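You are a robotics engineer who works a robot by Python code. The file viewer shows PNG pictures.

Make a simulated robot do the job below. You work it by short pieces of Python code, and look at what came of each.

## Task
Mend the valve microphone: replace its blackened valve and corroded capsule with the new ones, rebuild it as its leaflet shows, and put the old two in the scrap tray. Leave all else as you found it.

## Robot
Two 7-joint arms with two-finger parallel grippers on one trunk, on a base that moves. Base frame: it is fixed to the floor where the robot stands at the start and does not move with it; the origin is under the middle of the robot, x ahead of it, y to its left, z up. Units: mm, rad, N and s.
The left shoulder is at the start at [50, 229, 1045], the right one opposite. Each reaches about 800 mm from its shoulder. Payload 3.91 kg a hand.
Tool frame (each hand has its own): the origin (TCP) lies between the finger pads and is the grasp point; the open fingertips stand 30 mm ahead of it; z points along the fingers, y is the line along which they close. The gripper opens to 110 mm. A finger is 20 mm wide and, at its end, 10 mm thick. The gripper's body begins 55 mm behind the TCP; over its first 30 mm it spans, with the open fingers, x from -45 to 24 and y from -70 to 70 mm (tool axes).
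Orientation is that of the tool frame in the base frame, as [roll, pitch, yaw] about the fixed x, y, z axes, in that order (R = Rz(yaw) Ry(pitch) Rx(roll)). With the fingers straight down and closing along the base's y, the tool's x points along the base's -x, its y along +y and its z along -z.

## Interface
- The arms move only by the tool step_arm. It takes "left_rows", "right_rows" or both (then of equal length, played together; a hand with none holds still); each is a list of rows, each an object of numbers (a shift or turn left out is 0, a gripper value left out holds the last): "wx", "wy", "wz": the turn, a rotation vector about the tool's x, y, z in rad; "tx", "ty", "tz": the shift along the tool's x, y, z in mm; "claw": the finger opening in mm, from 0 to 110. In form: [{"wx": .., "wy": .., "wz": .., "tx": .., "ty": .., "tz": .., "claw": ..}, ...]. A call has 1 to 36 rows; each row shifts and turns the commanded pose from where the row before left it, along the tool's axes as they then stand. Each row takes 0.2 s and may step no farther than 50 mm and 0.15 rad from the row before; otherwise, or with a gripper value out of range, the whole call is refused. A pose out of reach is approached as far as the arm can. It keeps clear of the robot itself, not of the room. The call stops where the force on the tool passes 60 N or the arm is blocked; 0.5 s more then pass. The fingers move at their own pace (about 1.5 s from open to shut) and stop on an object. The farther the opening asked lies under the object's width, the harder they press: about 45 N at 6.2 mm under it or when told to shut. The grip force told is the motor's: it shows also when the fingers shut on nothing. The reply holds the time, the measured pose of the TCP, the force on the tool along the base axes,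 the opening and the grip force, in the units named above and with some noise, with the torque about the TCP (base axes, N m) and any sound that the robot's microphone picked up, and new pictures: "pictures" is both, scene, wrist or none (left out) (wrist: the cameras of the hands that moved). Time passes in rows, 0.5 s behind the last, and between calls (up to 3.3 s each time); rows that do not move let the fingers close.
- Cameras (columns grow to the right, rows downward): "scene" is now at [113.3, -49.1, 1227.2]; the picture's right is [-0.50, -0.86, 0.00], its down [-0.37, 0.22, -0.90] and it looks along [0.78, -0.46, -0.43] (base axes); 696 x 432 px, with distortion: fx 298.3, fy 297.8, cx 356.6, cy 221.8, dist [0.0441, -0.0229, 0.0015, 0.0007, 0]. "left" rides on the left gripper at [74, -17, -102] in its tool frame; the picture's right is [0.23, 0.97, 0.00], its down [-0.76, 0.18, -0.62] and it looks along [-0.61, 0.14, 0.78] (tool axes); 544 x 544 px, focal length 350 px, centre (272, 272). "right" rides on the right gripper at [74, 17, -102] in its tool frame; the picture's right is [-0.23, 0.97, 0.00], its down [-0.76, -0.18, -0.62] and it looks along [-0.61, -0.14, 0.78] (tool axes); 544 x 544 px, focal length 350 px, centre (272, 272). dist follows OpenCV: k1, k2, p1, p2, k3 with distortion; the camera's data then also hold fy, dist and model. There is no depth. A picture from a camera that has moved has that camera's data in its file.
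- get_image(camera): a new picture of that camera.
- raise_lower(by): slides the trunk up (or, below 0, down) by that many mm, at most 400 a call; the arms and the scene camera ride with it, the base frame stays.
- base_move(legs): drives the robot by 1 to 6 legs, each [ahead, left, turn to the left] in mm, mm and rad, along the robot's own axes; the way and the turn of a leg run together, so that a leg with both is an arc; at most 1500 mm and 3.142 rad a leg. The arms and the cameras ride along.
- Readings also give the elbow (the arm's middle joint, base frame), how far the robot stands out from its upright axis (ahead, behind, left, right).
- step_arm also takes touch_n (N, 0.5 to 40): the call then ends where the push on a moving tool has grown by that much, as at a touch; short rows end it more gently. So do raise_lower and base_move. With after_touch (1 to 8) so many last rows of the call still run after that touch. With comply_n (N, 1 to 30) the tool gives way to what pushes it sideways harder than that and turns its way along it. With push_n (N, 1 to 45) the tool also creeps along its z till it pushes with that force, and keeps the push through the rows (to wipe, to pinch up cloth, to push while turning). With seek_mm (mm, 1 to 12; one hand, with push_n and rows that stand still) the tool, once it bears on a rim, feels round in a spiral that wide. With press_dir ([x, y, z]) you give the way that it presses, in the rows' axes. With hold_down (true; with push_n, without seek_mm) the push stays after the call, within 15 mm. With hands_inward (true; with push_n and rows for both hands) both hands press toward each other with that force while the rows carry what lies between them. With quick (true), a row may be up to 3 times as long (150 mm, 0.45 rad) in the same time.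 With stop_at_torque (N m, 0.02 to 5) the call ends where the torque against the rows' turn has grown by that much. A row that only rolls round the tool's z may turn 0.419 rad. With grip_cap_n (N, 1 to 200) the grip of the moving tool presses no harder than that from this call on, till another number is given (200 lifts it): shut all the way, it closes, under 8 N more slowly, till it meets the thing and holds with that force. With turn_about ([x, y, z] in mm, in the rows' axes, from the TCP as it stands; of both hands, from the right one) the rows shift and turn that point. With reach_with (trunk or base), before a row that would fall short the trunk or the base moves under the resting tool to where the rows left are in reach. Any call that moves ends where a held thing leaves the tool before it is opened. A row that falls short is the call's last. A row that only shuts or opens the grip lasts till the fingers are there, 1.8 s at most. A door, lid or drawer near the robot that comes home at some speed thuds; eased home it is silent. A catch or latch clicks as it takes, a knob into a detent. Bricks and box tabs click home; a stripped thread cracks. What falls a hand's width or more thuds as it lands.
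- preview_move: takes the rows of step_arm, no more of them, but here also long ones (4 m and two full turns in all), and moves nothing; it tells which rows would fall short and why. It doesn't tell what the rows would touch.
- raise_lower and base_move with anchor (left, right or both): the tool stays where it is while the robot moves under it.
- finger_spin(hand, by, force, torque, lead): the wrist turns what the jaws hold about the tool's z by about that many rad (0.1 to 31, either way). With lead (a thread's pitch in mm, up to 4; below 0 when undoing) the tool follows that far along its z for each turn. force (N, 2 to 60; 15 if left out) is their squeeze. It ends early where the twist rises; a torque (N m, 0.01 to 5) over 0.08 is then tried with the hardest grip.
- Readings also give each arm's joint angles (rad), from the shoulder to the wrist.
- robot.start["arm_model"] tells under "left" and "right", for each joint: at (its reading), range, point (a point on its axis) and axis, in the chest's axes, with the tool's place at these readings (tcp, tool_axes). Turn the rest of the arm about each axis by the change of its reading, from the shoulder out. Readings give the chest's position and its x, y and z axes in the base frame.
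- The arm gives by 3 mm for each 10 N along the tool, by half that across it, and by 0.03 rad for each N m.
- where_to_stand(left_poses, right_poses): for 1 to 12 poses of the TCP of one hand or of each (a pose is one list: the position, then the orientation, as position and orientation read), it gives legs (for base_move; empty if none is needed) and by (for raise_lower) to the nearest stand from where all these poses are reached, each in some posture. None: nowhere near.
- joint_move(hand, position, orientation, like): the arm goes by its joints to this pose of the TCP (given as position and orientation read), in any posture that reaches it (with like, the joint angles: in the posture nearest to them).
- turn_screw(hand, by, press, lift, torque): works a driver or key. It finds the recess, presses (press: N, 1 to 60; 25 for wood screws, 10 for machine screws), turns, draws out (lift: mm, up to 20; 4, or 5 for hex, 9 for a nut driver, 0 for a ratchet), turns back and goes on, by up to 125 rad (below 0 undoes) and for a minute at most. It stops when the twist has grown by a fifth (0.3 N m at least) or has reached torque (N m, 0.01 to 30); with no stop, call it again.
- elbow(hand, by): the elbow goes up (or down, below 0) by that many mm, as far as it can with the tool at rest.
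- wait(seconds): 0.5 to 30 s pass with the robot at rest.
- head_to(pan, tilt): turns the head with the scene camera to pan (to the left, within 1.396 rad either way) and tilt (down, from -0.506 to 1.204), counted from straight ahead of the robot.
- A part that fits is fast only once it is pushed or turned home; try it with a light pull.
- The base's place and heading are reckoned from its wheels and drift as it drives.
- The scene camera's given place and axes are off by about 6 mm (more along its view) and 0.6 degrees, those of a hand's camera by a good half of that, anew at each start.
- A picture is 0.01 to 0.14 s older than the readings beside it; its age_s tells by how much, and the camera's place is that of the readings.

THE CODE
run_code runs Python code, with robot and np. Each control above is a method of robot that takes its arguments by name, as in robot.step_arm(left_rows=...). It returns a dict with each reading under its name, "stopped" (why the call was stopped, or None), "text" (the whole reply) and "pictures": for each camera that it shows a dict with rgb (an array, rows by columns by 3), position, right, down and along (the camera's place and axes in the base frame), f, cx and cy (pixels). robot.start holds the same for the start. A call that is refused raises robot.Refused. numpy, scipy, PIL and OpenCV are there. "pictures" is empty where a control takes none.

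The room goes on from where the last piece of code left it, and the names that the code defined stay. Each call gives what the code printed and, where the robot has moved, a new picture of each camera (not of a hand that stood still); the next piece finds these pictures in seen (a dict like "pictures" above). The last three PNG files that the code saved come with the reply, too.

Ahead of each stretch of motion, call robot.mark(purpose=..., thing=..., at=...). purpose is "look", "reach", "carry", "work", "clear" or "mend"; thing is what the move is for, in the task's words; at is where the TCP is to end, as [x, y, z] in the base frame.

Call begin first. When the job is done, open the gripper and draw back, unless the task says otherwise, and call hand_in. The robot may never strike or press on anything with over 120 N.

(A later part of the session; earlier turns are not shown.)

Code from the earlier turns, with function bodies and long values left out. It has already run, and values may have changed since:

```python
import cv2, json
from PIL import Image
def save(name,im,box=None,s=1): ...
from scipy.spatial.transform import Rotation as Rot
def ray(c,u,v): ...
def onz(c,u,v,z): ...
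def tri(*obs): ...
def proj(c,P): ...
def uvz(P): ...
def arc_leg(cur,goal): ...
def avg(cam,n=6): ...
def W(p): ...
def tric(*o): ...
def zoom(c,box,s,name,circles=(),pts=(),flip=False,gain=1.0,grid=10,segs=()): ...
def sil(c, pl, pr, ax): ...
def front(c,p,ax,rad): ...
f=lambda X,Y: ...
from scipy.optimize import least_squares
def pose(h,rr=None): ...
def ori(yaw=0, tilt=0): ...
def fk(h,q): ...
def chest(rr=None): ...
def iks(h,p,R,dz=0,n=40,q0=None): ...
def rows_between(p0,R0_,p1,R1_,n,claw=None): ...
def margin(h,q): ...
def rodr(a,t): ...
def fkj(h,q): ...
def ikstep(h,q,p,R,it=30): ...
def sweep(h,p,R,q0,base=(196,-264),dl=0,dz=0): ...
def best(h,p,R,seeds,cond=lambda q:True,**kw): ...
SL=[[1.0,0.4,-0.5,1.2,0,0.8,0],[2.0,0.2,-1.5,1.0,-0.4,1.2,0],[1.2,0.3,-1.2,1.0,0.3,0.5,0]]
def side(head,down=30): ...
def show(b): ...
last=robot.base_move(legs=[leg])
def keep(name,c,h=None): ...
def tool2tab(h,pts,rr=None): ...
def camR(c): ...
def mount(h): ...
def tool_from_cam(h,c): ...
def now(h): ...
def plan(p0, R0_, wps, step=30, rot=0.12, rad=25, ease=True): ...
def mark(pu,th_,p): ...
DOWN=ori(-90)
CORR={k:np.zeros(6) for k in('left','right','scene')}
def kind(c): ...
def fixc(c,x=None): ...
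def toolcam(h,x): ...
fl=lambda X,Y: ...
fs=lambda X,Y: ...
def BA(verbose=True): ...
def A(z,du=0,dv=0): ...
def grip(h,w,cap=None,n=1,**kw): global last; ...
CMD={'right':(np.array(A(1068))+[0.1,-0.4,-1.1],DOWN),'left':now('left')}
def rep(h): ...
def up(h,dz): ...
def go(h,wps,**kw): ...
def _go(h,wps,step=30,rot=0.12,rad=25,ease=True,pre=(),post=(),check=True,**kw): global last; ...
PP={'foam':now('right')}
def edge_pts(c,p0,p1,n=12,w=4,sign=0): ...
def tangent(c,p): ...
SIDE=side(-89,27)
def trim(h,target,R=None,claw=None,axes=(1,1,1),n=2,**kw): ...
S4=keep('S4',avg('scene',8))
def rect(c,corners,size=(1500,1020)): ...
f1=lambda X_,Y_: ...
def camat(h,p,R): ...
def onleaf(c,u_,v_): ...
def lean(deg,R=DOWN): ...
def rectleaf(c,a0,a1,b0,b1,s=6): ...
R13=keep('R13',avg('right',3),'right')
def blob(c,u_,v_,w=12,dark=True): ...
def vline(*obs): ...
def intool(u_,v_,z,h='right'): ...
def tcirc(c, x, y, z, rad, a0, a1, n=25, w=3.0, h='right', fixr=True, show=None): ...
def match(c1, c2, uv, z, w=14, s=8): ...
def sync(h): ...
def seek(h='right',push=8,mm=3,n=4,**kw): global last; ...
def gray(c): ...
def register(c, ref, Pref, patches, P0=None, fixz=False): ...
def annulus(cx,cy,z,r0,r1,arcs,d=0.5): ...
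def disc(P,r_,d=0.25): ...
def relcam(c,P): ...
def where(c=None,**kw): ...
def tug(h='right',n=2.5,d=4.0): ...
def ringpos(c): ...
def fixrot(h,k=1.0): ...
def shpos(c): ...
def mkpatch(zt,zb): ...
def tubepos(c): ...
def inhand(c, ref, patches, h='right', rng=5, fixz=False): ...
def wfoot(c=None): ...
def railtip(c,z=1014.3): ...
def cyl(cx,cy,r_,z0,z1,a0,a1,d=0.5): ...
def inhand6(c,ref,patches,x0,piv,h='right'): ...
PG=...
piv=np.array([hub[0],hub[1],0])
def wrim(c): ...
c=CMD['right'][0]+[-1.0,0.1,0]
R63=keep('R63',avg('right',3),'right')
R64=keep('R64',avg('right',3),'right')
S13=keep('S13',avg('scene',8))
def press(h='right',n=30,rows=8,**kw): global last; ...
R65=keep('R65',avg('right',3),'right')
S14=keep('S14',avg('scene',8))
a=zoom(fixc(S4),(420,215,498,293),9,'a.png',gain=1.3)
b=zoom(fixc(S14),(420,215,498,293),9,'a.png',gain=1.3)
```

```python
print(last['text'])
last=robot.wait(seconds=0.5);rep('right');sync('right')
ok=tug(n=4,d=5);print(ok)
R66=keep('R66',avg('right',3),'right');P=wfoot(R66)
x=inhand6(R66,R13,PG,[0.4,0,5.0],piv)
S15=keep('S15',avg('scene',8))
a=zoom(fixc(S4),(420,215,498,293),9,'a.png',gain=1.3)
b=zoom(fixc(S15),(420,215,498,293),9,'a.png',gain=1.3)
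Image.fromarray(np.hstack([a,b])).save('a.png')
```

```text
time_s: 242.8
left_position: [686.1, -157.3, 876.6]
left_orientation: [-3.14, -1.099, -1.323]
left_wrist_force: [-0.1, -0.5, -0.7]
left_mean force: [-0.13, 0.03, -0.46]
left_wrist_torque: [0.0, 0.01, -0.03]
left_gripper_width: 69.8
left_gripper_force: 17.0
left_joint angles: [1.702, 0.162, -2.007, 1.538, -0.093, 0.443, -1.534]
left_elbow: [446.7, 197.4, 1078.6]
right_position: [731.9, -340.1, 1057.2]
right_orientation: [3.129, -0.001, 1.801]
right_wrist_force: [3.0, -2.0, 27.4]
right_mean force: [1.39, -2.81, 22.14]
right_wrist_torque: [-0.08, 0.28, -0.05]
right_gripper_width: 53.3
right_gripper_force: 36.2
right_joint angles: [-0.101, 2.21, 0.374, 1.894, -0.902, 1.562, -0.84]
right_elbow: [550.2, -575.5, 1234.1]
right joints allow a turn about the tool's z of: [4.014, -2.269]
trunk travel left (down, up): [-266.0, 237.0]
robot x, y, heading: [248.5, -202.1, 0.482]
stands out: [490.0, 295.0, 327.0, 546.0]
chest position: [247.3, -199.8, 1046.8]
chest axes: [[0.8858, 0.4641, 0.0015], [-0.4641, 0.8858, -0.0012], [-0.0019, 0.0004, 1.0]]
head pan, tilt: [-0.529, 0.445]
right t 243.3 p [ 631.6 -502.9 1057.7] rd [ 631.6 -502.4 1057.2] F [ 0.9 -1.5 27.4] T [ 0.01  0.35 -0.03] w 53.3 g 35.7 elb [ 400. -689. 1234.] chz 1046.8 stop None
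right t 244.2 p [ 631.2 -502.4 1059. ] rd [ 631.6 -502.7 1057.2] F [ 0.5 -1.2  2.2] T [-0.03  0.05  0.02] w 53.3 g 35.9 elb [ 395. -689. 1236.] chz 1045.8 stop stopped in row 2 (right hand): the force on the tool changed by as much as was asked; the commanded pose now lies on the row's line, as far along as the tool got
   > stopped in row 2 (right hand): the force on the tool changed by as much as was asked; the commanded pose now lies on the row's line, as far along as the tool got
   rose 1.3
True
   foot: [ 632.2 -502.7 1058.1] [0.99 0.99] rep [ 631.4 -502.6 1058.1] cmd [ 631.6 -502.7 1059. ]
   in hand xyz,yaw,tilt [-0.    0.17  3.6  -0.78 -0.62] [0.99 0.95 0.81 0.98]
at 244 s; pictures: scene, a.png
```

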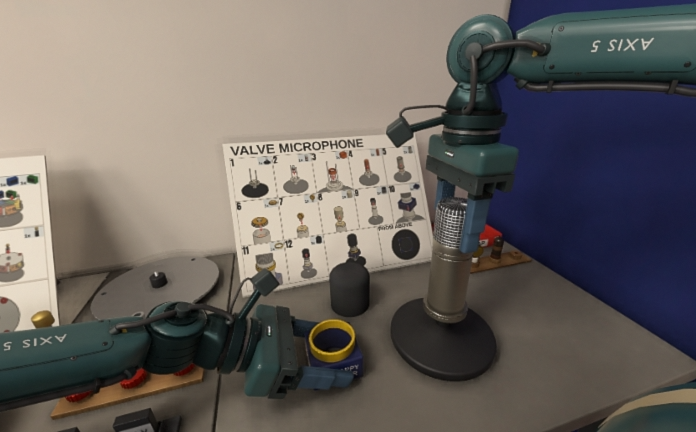

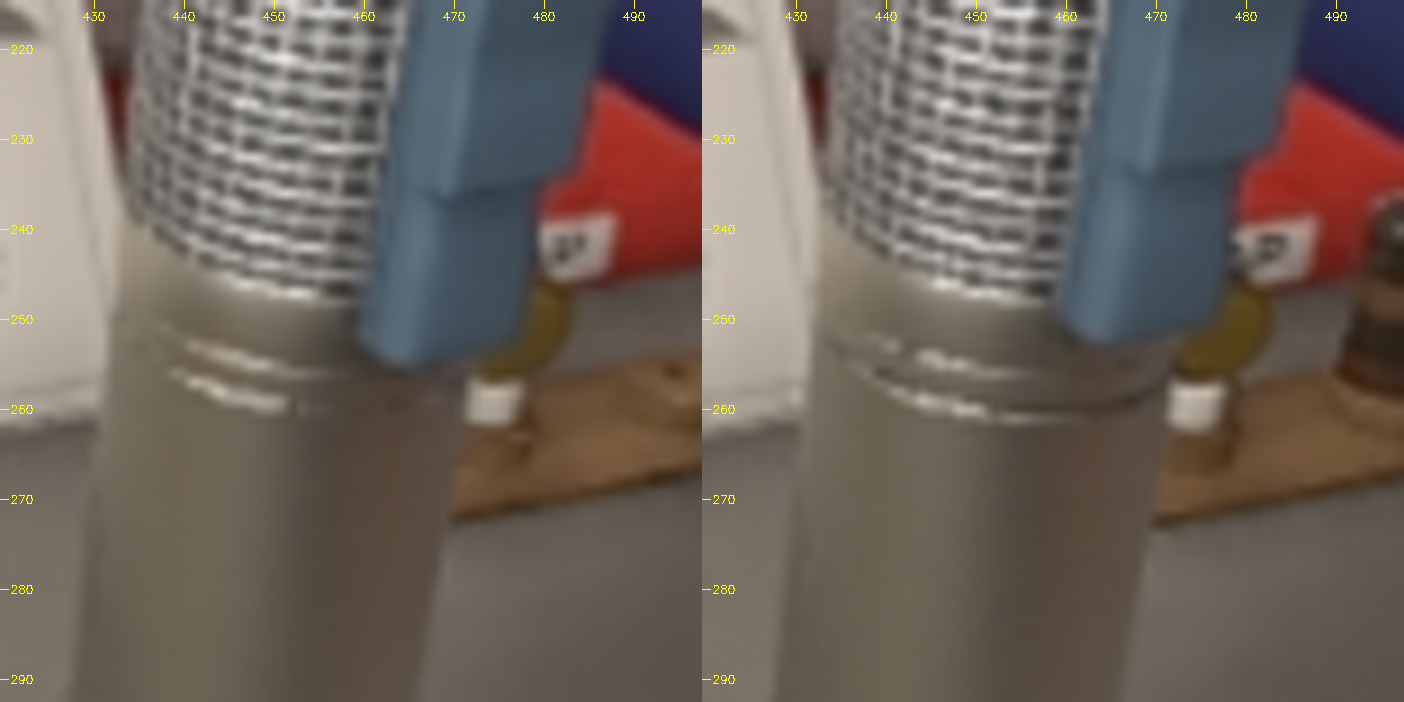

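```python
sync('right')
z0=now('right')[0][2]
go('right',[(up('right',3.5),)],step=0.5,ease=False,touch_n=7.5,check=False,post=[{},{}])
print(last['text'].split('right_wrist_force')[1][:90])
R67=keep('R67',avg('right',3),'right');P=wfoot(R67)
x=inhand6(R67,R13,PG,[0.,0,3.6],piv)
S16=keep('S16',avg('scene',8))
a=zoom(fixc(S4),(420,215,498,293),9,'a.png',gain=1.3)
b=zoom(fixc(S16),(420,215,498,293),9,'a.png',gain=1.3)
Image.fromarray(np.hstack([a,b])).save('a.png')
```

```text
right t 246.2 p [ 631.7 -502.7 1059.7] rd [ 631.8 -503.2 1059.8] F [ 0.3 -0.2 -1.6] T [0.02 0.04 0.01] w 53.3 g 35.7 elb [ 395. -689. 1236.] chz 1046.0 stop None
   err [ 0.2 -0.1 -1.9] [ 0.02  0.05 -0.01]
: [0.3, -0.1, -1.6]
right_mean force: [0.41, 0.6, -2.01]
right_wrist_torque: [0.01, 0.04, 
   foot: [ 632.1 -502.7 1059.8] [0.97 0.99] rep [ 631.7 -502.9 1059.8] cmd [ 631.4 -502.6 1061.6]
   in hand xyz,yaw,tilt [-0.08  0.07  4.01 -0.67 -0.13] [0.99 0.97 0.88 0.98]
at 246 s; pictures: scene, a.png
```

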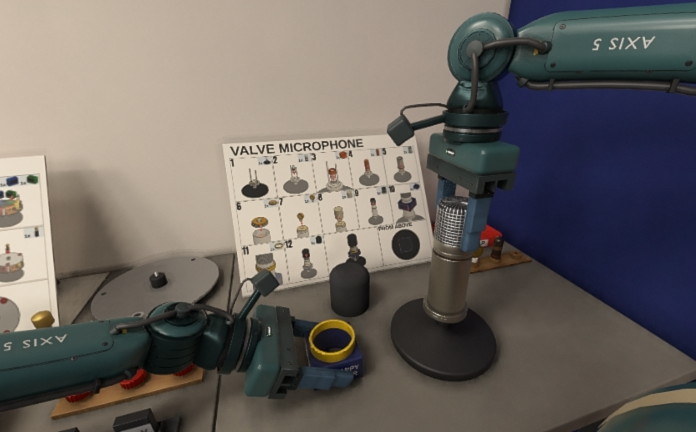

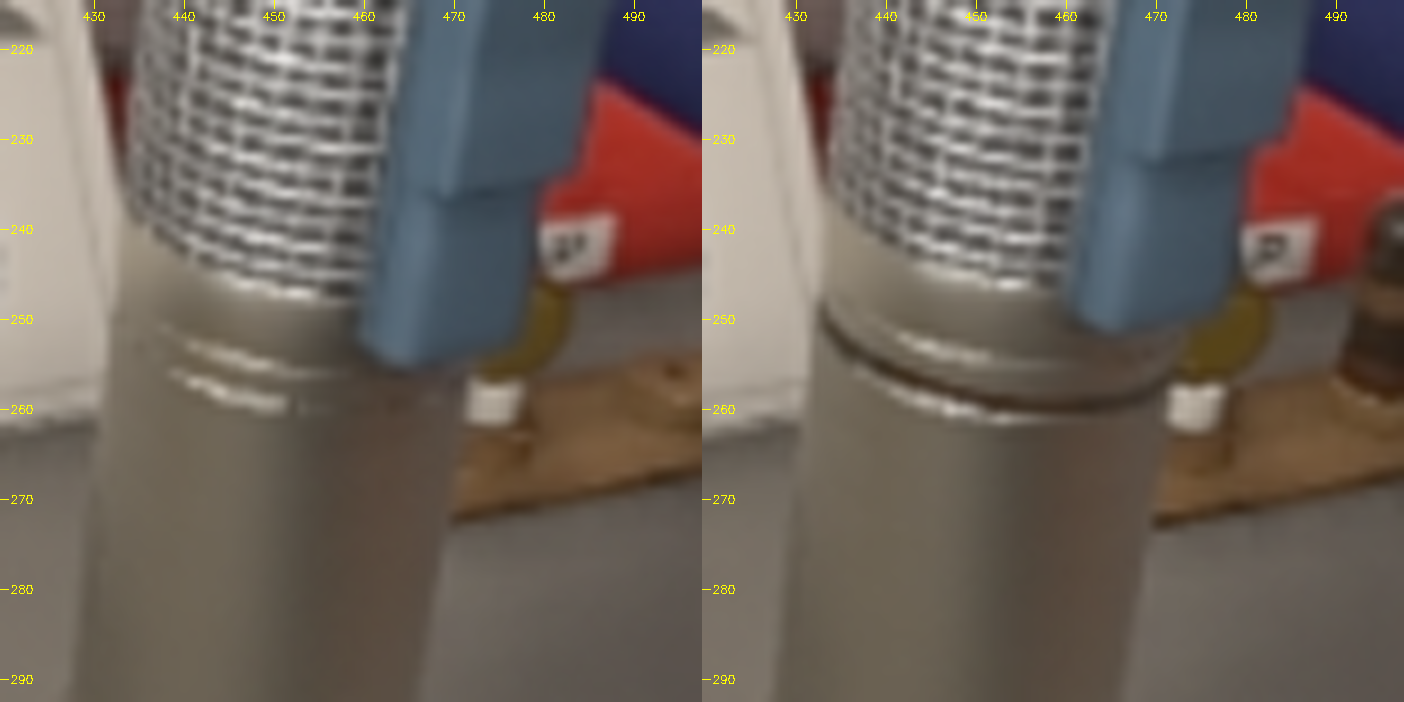

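```python
go('right',[(up('right',-6),)],step=0.8,ease=False,touch_n=4,check=False)
ql=last['left_joint angles']
for hd,dn in [(-45,0),(-55,0),(-65,0),(-75,0),(-65,8)]:
    R_=side(hd,dn);p=np.array(A(1002))-14*R_[:,2]
    print(hd,dn,best('left',p,R_,SL+[ql],base=(195,-251),dl=14.05,dz=0))
R_=side(-65,0);p=np.array(A(1002))-14*R_[:,2];pl,Rl_=CMD['left']
rows=plan(pl,Rl_,[(pl-30*Rl_[:,2]+[0,0,45],None,86),(p-110*R_[:,2],R_),(p,R_)],step=30)
print(len(rows),robot.preview_move(left_rows=rows)['text'])
```

```text
right t 248.1 p [ 632.1 -502.1 1057.5] rd [ 632.7 -501.5 1058. ] F [-0.6  0.5  1.1] T [ 0.02  0.03 -0.04] w 53.3 g 35.9 elb [ 395. -689. 1236.] chz 1046.0 stop stopped in row 7 (right hand): the force on the tool changed by as much as was asked; the commanded pose now lies on the row's line, as far along as the tool got
   > stopped in row 7 (right hand): the force on the tool changed by as much as was asked; the commanded pose now lies on the row's line, as far along as the tool got
-45 0 (np.float64(0.09), array([ 1.37, -0.31, -1.57,  1.59, -0.14, -0.86, -1.65]), array([490., -57., 987.]), (-98, -57))
-55 0 (np.float64(0.17), array([ 1.38, -0.24, -1.56,  1.58, -0.11, -0.61, -1.66]), array([493., -35., 990.]), (-103, -35))
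-65 0 (np.float64(0.21), array([ 1.42, -0.19, -1.58,  1.52, -0.11, -0.33, -1.61]), array([ 495.,  -20., 1001.]), (-86, -20))
-75 0 (np.float64(0.23), array([ 1.43, -0.18, -1.57,  1.43, -0.01, -0.05, -1.71]), array([ 496.,  -16., 1003.]), (-93, -16))
-65 8 (np.float64(0.2), array([ 1.52, -0.2 , -1.57,  1.52,  0.37, -0.37, -1.97]), array([ 498.,  -22., 1029.]), (-90, -22))
13 every row is in reach
at 248 s; pictures: scene
```

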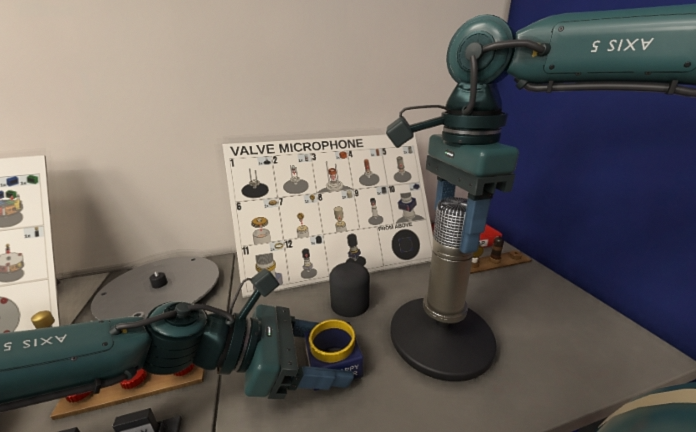

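```python
L7=keep('L7',avg('left',4),'left');PP['flag']=now('left')
HOLD=side(-60,0);zh=HOLD[:,2]
ghold=np.array([632.0,-502.3,1001.5])-14*zh
mark('clear','flag with its ring',(631,-315,935))
grip('left',86)
mark('reach','deck rim and body tube',ghold)
pl=CMD['left'][0]
go('left',[(pl+[0,8,62],SIDE),(ghold-110*zh,HOLD,74),(ghold-45*zh,HOLD,74)],step=26,rot=0.1,rad=30)
print(last['left_joint angles'])
L8=keep('L8',avg('left',4),'left')
zoom(fixc(L8),(150,0,400,260),4.4,'a.png',gain=1.3,circles=[(632,-502.3,1008,27),(632,-502.3,1013,27)]);
```

```text
left t 248.6 p [ 630.3 -314.9  875.2] rd [ 630.3 -314.5  876.3] F [-0.6 -0.4 -0.3] T [0.   0.   0.01] w 85.6 g 0.1 elb [ 481.   87. 1079.] chz 1046.0 stop None
left t 251.8 p [ 601.3 -450.4 1000.4] rd [ 602.1 -450.7 1000.9] F [ 0.5  0.5 -0.1] T [-0.   -0.02  0.01] w 73.6 g 0.1 elb [ 497.   16. 1014.] chz 1044.4 stop None
   err [-1.2  0.8 -1.1] [-0.07 -0.21 -0.21]
[1.478, -0.079, -1.639, 1.763, -0.171, -0.55, -1.492]
at 252 s; pictures: scene, left, a.png
```

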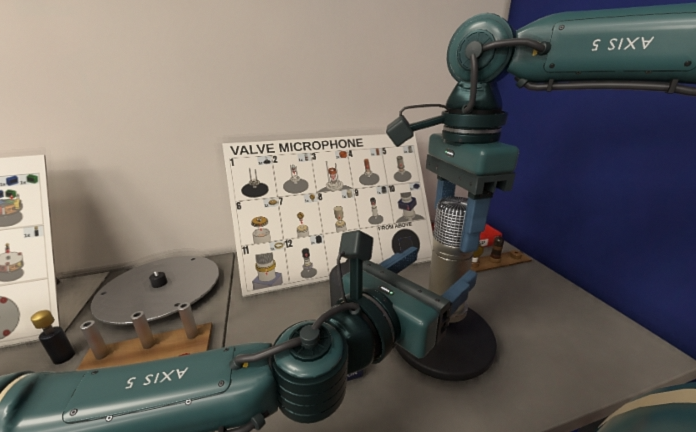

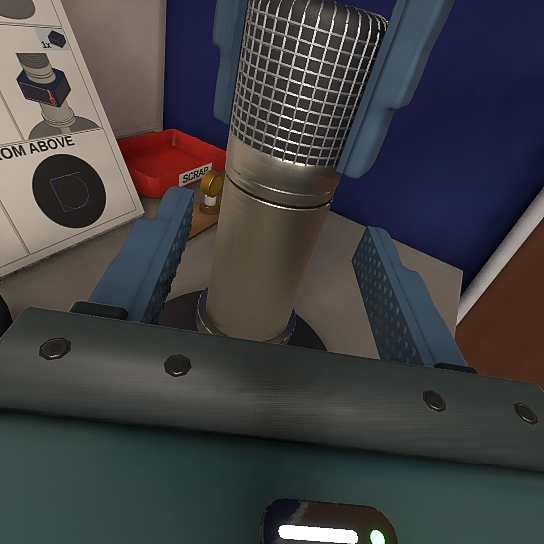

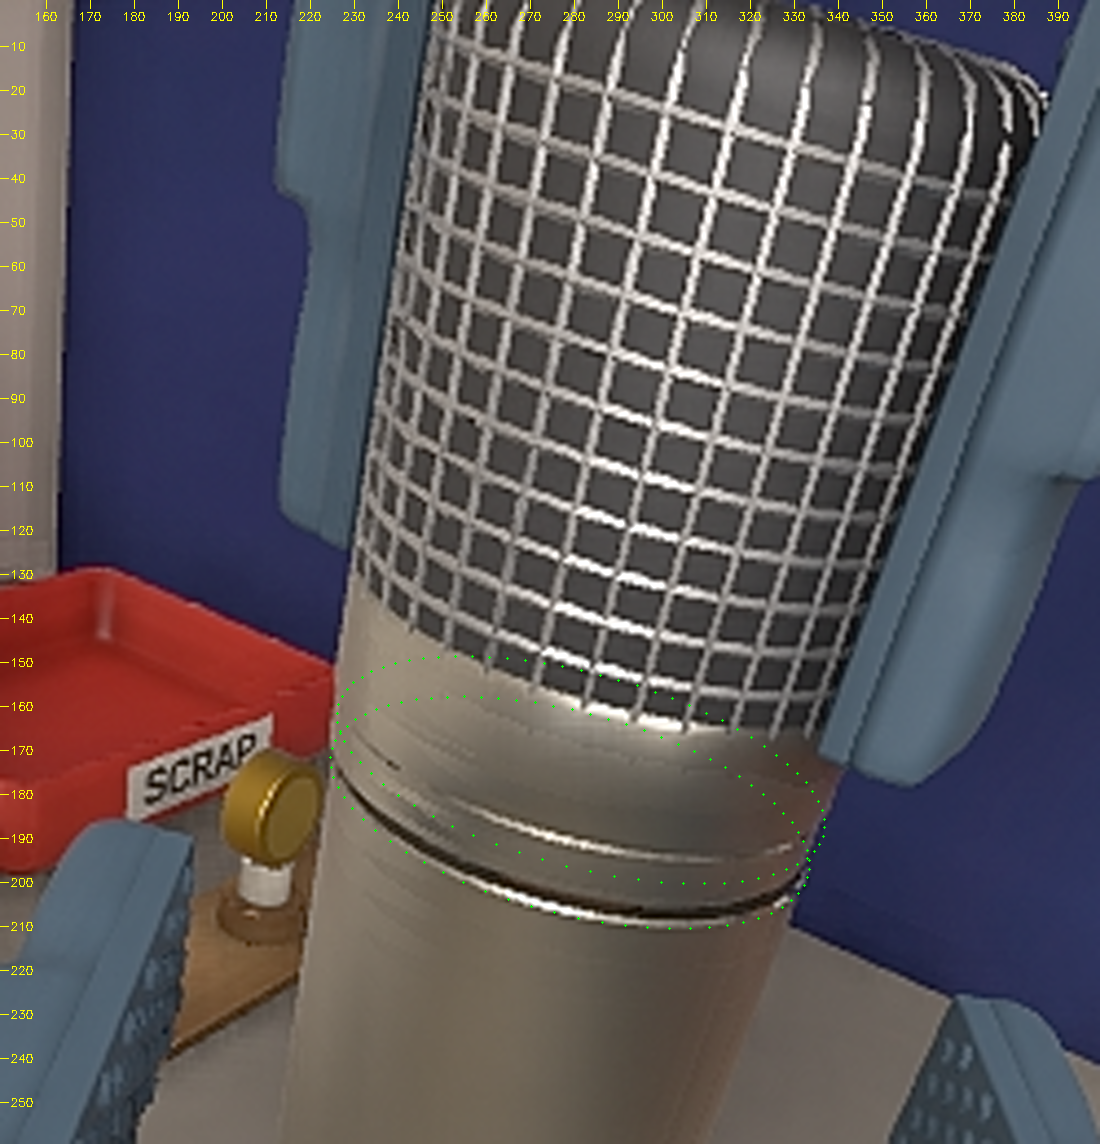

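```python
TL=toolcam('left',CORR['left'])
def lcyl(px,cy,cz,r_=27):
    p,d=ray(TL,*px);q=p[1:]-[cy,cz];a=d[1:]@d[1:];b=2*q@d[1:];c_=q@q-r_*r_;t=(-b-np.sqrt(b*b-4*a*c_))/(2*a);return p+t*d
def laxis(c,segs,r_=27):
    Am=[];b=[]
    for sg,(a0,a1) in zip((1,-1),segs):
        for e in edge_pts(c,a0,a1,n=14,w=4):
            p,d=ray(TL,*e);n=np.array([d[2],-d[1]])/np.linalg.norm(d[1:]);Am.append(n);b.append(n@p[1:]+sg*r_)
    o_=least_squares(lambda x:np.array(Am)@x-np.array(b),[0,30],loss='cauchy',f_scale=0.2);return o_.x,np.median(np.abs(o_.fun))
axl,e=laxis(L8,[((223,190),(214,255)),((329,212),(314,255))]);print(axl,e)
pL,RL=now('left');print('expected',RL.T@(np.array([632,-502.3,1000])-pL))
for n,px in [('upper',(300,193.7)),('upper',(270,188)),('upper',(325,193.6)),('deckbottom',(300,205.5)),('deckbottom',(260,197)),('tubetop',(300,208.5)),('tubetop',(260,199.8)),('mesh',(296,163))]:
    print(n,lcyl(px,*axl).round(1))
print('pad top',[intool(190+3,190,30,'left').round(1),intool(367,226.5,30,'left').round(1)])
```

```text
[-0.845 62.87 ] 0.09869962507550589
expected [-0.615 -0.862 60.251]
upper [14.2  5.9 36.7]
upper [13.9 -7.1 36.6]
upper [13.6 18.  43.5]
deckbottom [ 8.6  7.5 37.2]
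deckbottom [  8.4 -10.3  37.6]
tubetop [ 7.1  8.  37.3]
tubetop [  7.2 -10.   37.5]
mesh [27.   0.7 35.9]
pad top [array([  9.1, -37.6,  30. ]), array([ 9. , 36.9, 30. ])]
at 252 s; pictures: none, as the robot has not moved
```

```python
tg=CMD['left'][0]+46*zh+3.8*HOLD[:,0]-0.7*HOLD[:,1]
go('left',[(tg,HOLD,62)],step=10,touch_n=3)
L9=keep('L9',avg('left',4),'left')
zoom(L9,(165,90,405,290),5.5,'a.png',gain=1.3);
```

```text
left t 254.1 p [ 624.5 -490.1 1004.3] rd [ 625.7 -491.2 1005.7] F [-0.7  0.2  0.4] T [ 0.03  0.   -0.01] w 61.8 g 0.0 elb [ 499.  -26. 1016.] chz 1044.4 stop None
   err [-1.6  0.6 -1. ] [ 0.03 -0.18 -0.19]
at 254 s; pictures: scene, left, a.png
```

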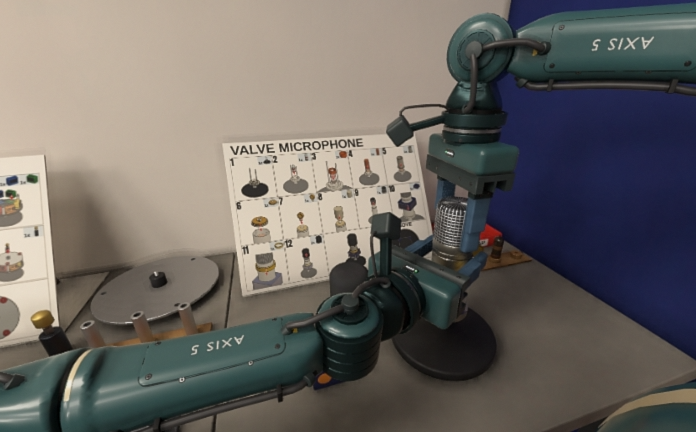

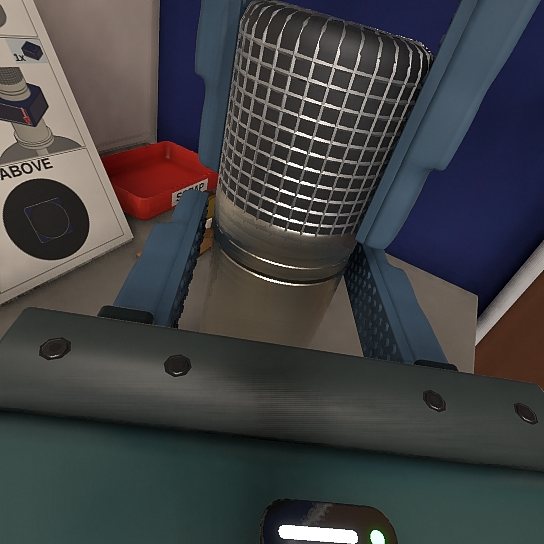

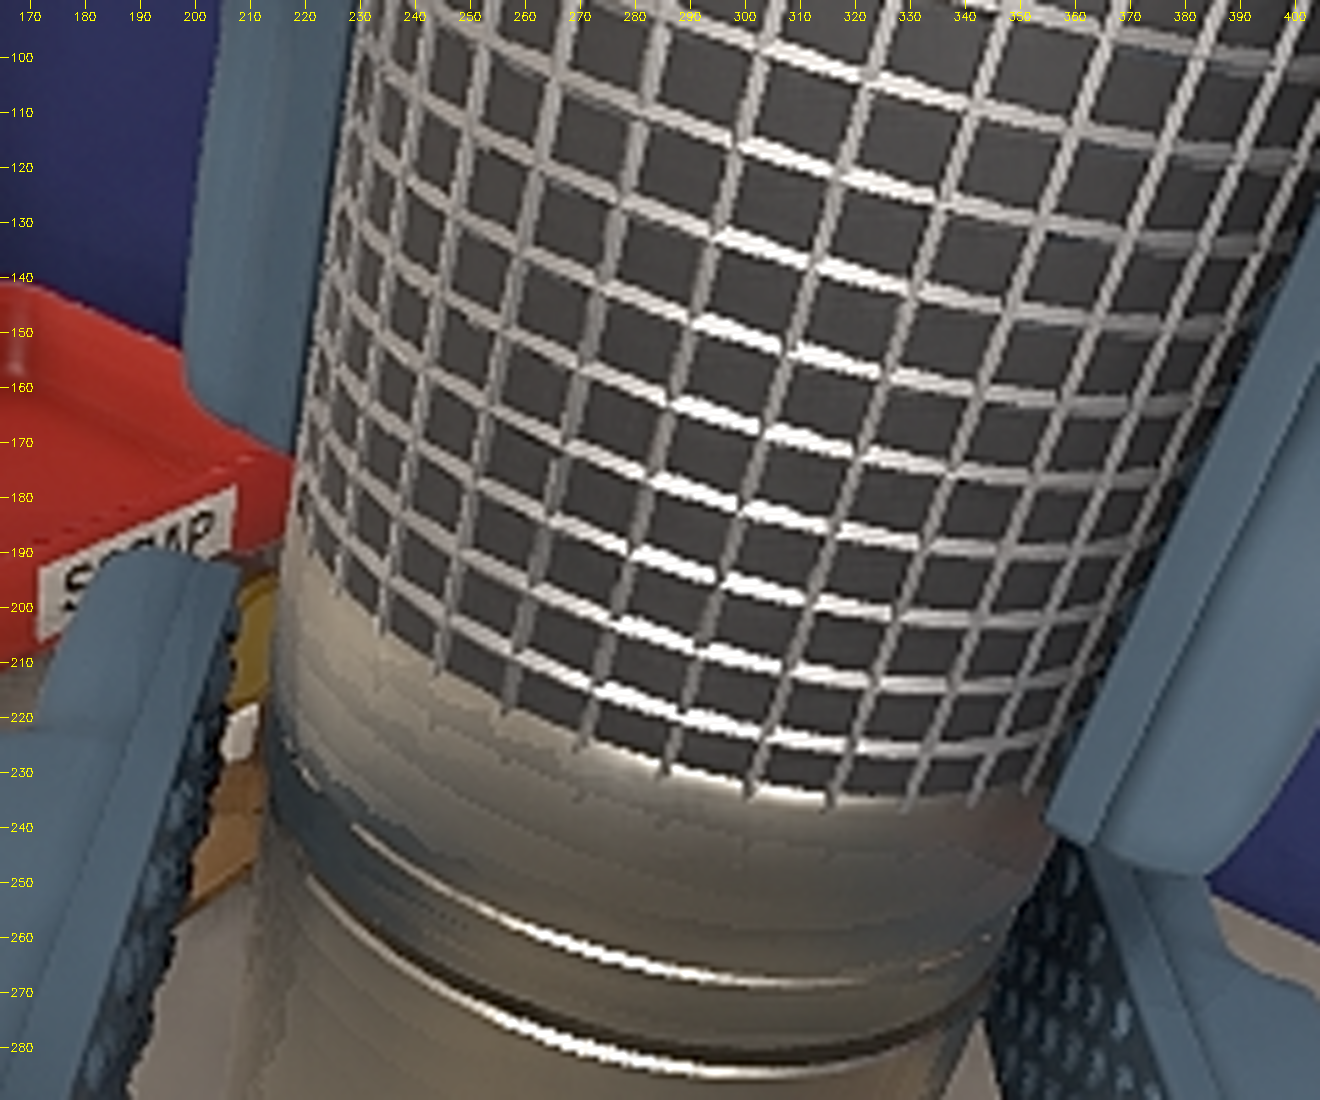

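```python
axl,e=laxis(L9,[((211,255),(205,320)),((340,283),(322,335))]);print(axl,e)
axl2,e=laxis(L9,[((215,200),(211,245)),((353,245),(343,275))]);print('head',axl2,e)
for n,px in [('upper',(300,268)),('upper',(260,258)),('upper',(230,240.5)),('upper',(335,264)),('deckbottom',(300,280.5)),('deckbottom',(250,267.5)),('tubetop',(300,283.8)),('tubetop',(250,270.3)),('mesh',(308,234))]:
    print(n,lcyl(px,*axl2).round(1))
def liny(px,y):
    p,d=ray(TL,*px);return p+d*(y-p[1])/d[1]
print('pad top edge',[liny(px,y).round(1) for px,y in [((207.7,193),-30.9),((196.5,228),-30.9),((182,272),-30.9),((361,243),30.9),((374,280),30.9)]])
```

```text
[ 0.867 16.488] 0.12483794315774643
head [ 0.419 16.738] 0.32210851141773444
upper [ 10.1   4.5 -10. ]
upper [10.1 -8.9 -8.6]
upper [  9.8 -19.4  -1.6]
upper [10.4 17.2 -4.4]
deckbottom [ 4.7  6.  -9.7]
deckbottom [  4.7 -11.3  -7.6]
tubetop [ 3.2  6.4 -9.6]
tubetop [  3.6 -11.1  -7.7]
mesh [ 23.3   3.3 -10.1]
pad top edge [array([ 13.5, -30.9,  21.5]), array([ 12.2, -30.9,  -1.7]), array([ 11.7, -30.9, -24.1]), array([ 9.4, 30.9, 14.6]), array([ 9.6, 30.9, -8.3])]
at 254 s; pictures: none, as the robot has not moved
```

```python
go('left',[(CMD['left'][0]-0.9*HOLD[:,0]+0.5*HOLD[:,1],)],step=0.6,ease=False,check=False)
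L10=keep('L10',avg('left',4),'left')
def seamx(c,x0,cy,cz):
    g_=cv2.GaussianBlur(gray(c),(0,0),0.6);xs=np.arange(x0-4,x0+4,0.05);pr=[]
    for x_ in xs:
        a_=np.radians(np.linspace(-25,15,30));q=proj(TL,np.stack([np.full_like(a_,x_),cy+27*np.sin(a_),cz-27*np.cos(a_)],1)).astype(np.float32)
        pr.append(cv2.remap(g_,q[None,:,0],q[None,:,1],cv2.INTER_CUBIC).mean())
    return xs,np.array(pr)
def seams(c):
    axl,e=laxis(c,[((211,255),(205,320)),((340,283),(322,335))]);xs,pr=seamx(c,11,*axl);x2,p2=seamx(c,4,*axl)
    print('axis',axl.round(1),'upper',xs[pr.argmax()].round(1),'tubetop',x2[p2.argmax()].round(1));return xs[pr.argmax()]
seams(L9);s_=seams(L10)
if 10.7<s_<12.4:
    mark('work','deck rim and body tube',now('left')[0])
    grip('left',0,cap=45,n=2)
    L11=keep('L11',avg('left',4),'left');seams(L11);rep('right')
    zoom(L11,(165,130,405,330),5.5,'a.png',gain=1.3)
```

```text
left t 254.8 p [ 624.3 -490.7 1003.9] rd [ 624.  -491.6 1004.3] F [0.3 0.2 0.1] T [ 0.01 -0.02 -0.02] w 61.8 g 0.1 elb [ 499.  -24. 1016.] chz 1044.4 stop None
   err [-1.4  0.2 -0.5] [ 0.03 -0.18 -0.18]
axis [ 0.9 16.5] upper 10.2 tubetop 3.1
axis [ 0.7 16.3] upper 10.9 tubetop 3.8
left t 255.8 p [ 624.4 -490.6 1003.9] rd [ 624.1 -491.5 1004.3] F [-0.6 -0.1  0.2] T [ 0.02 -0.03  0.02] w 52.8 g 45.0 elb [ 499.  -27. 1018.] chz 1044.4 stop None
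axis [ 0.6 14.2] upper 12.7 tubetop 5.8
right t 255.8 p [ 631.8 -502.3 1057.6] rd [ 632.6 -501.7 1058. ] F [-0.1  0.2  0. ] T [-0.03 -0.01 -0.05] w 53.3 g 35.6 elb [ 396. -687. 1236.] chz 1044.4 stop None
at 256 s; pictures: scene, left, a.png
```

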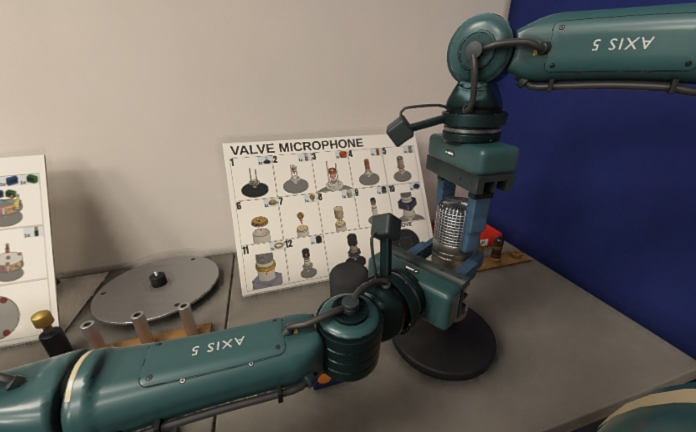

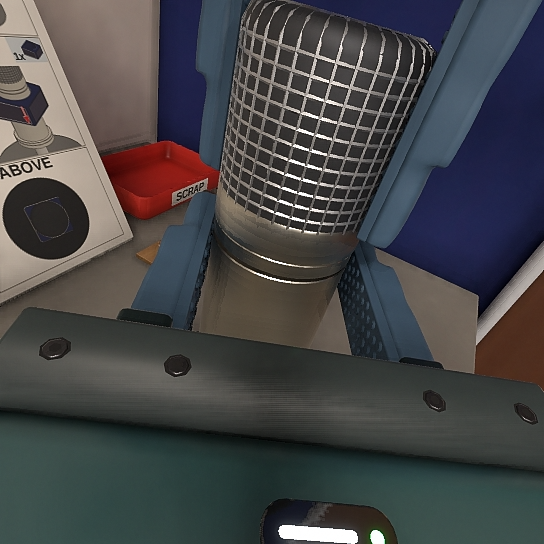

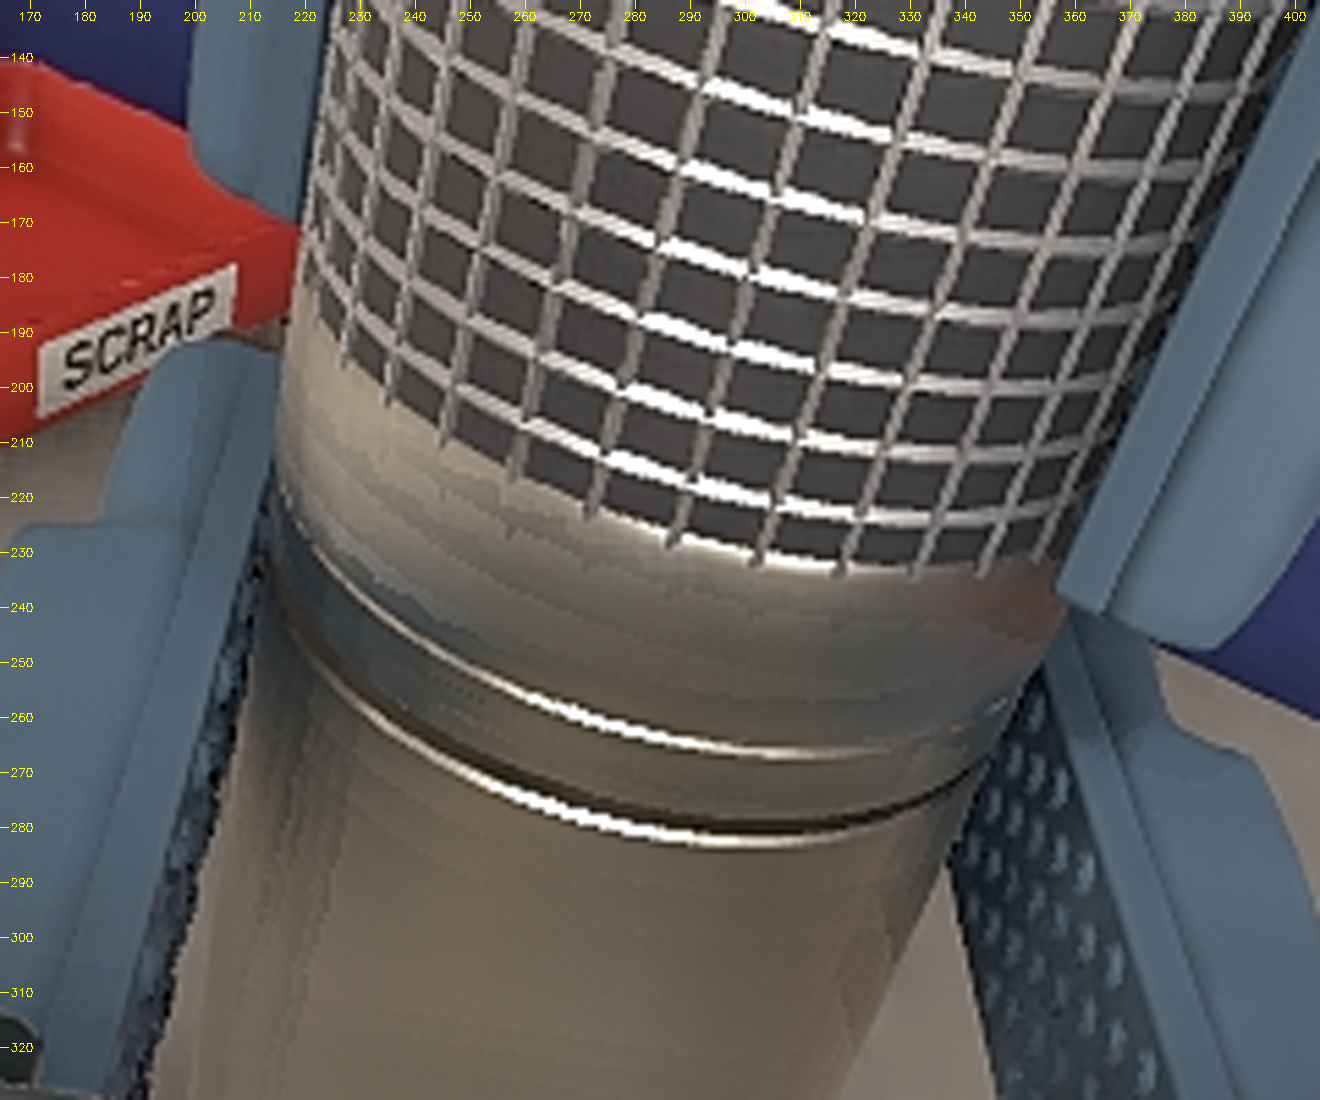

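```python
sync('right')
R68=keep('R68',avg('right',3),'right');GF={'grille':wfoot(R68)};GX=inhand6(R68,R13,PG,[0.,0,4],piv)
mark('work','grille',up('right',12))
go('right',[(up('right',12),)],step=1.0,ease=False,touch_n=28,check=False,post=[{},{}]);rep('left')
L12=keep('L12',avg('left',4),'left')
zoom(L12,(165,130,405,330),5.5,'a.png',gain=1.3);
```

```text
foot: [ 630.8 -502.3 1057.8] [0.43 0.99] rep [ 632.2 -502.  1057.8] cmd [ 632.2 -502.  1057.8]
   in hand xyz,yaw,tilt [-0.06  0.1   3.84 -0.7  -0.35] [0.99 0.93 0.77 0.98]
right t 259.0 p [ 632.5 -503.7 1069. ] rd [ 632.3 -503.7 1069.6] F [ 0.4  0.2 -1.9] T [ 0.    0.01 -0.03] w 53.3 g 35.3 elb [ 396. -685. 1240.] chz 1044.5 stop None
   err [ 0.3 -1.7 -0.8] [ 0.07 -0.15 -0.02]
left t 259.0 p [ 624.4 -491.  1003.8] rd [ 624.2 -491.9 1004.2] F [ 0.6 -1.9  1. ] T [-0.07 -0.02  0.  ] w 52.6 g 44.1 elb [ 496.  -26. 1020.] chz 1044.5 stop None
at 259 s; pictures: scene, right, left, a.png
```

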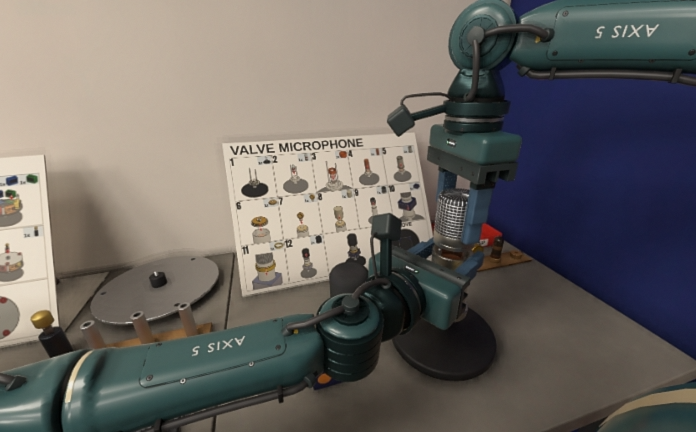

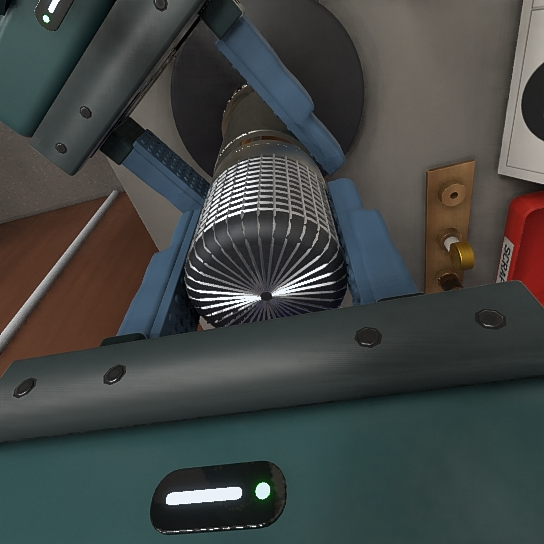

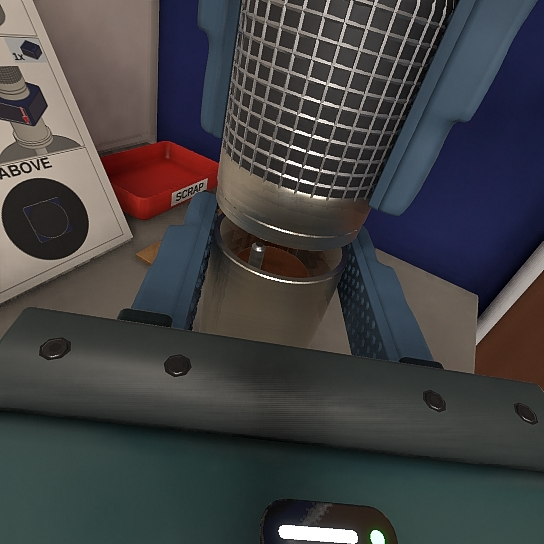

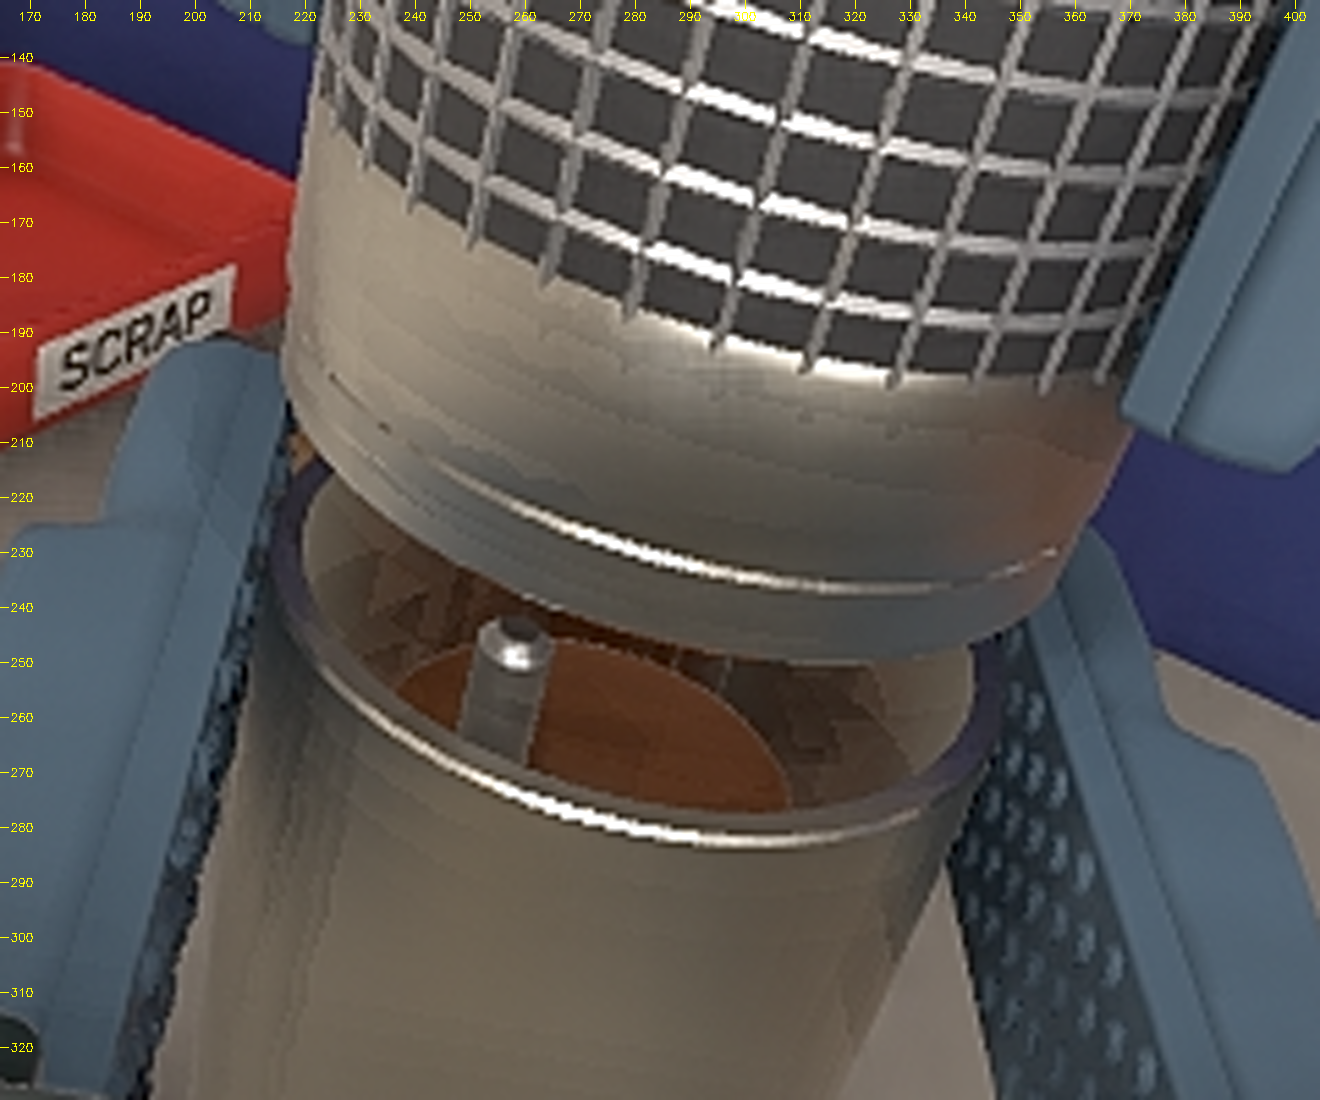

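```python
mark('mend','deck rim',now('left')[0]+[0,0,25])
def both(wl,wr,n,**kw):
    global last
    rows={}
    for h,w in (('left',wl),('right',wr)):
        p,R=CMD[h];rows[h+'_rows']=rows_between(p,R,np.array(w[0],float),R if w[1] is None else w[1],n,w[2])
    last=robot.step_arm(**rows,**kw)
    for h,w in (('left',wl),('right',wr)):
        rep(h);CMD[h]=(np.array(w[0],float),CMD[h][1] if w[1] is None else w[1])
grip('left',63)
both((up('left',25),None,None),(up('right',14)+[0,0.8,0],None,None),4)
L13=keep('L13',avg('left',4),'left')
zoom(L13,(165,130,405,330),5.5,'a.png',gain=1.3)
axl,e=laxis(L13,[((216,195),(212,232)),((356,243),(346,268))]);print(axl,e)
xs,pr=seamx(L13,11,*axl);print('upper',xs[pr.argmax()])
```

```text
left t 259.5 p [ 624.8 -490.9 1003.6] rd [ 624.5 -491.8 1004. ] F [ 0.2 -0.1 -0.7] T [-0.01 -0.02  0.01] w 63.2 g 0.2 elb [ 496.  -26. 1020.] chz 1044.4 stop None
left t 260.8 p [ 623.8 -491.4 1027.5] rd [ 623.7 -491.2 1029.7] F [ 0.3 -0.1  0.2] T [-0.01  0.02  0.02] w 63.2 g 0.1 elb [ 497.  -25. 1041.] chz 1044.4 stop None
right t 260.8 p [ 632.7 -501.9 1084.3] rd [ 632.9 -502.1 1085.1] F [-0.7 -0.6 -2.4] T [0.   0.02 0.04] w 53.3 g 35.5 elb [ 395. -683. 1246.] chz 1044.4 stop None
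[-0.446 16.486] 0.36826546636461316
upper 12.249999999999982
at 261 s; pictures: scene, right, left, a.png
```

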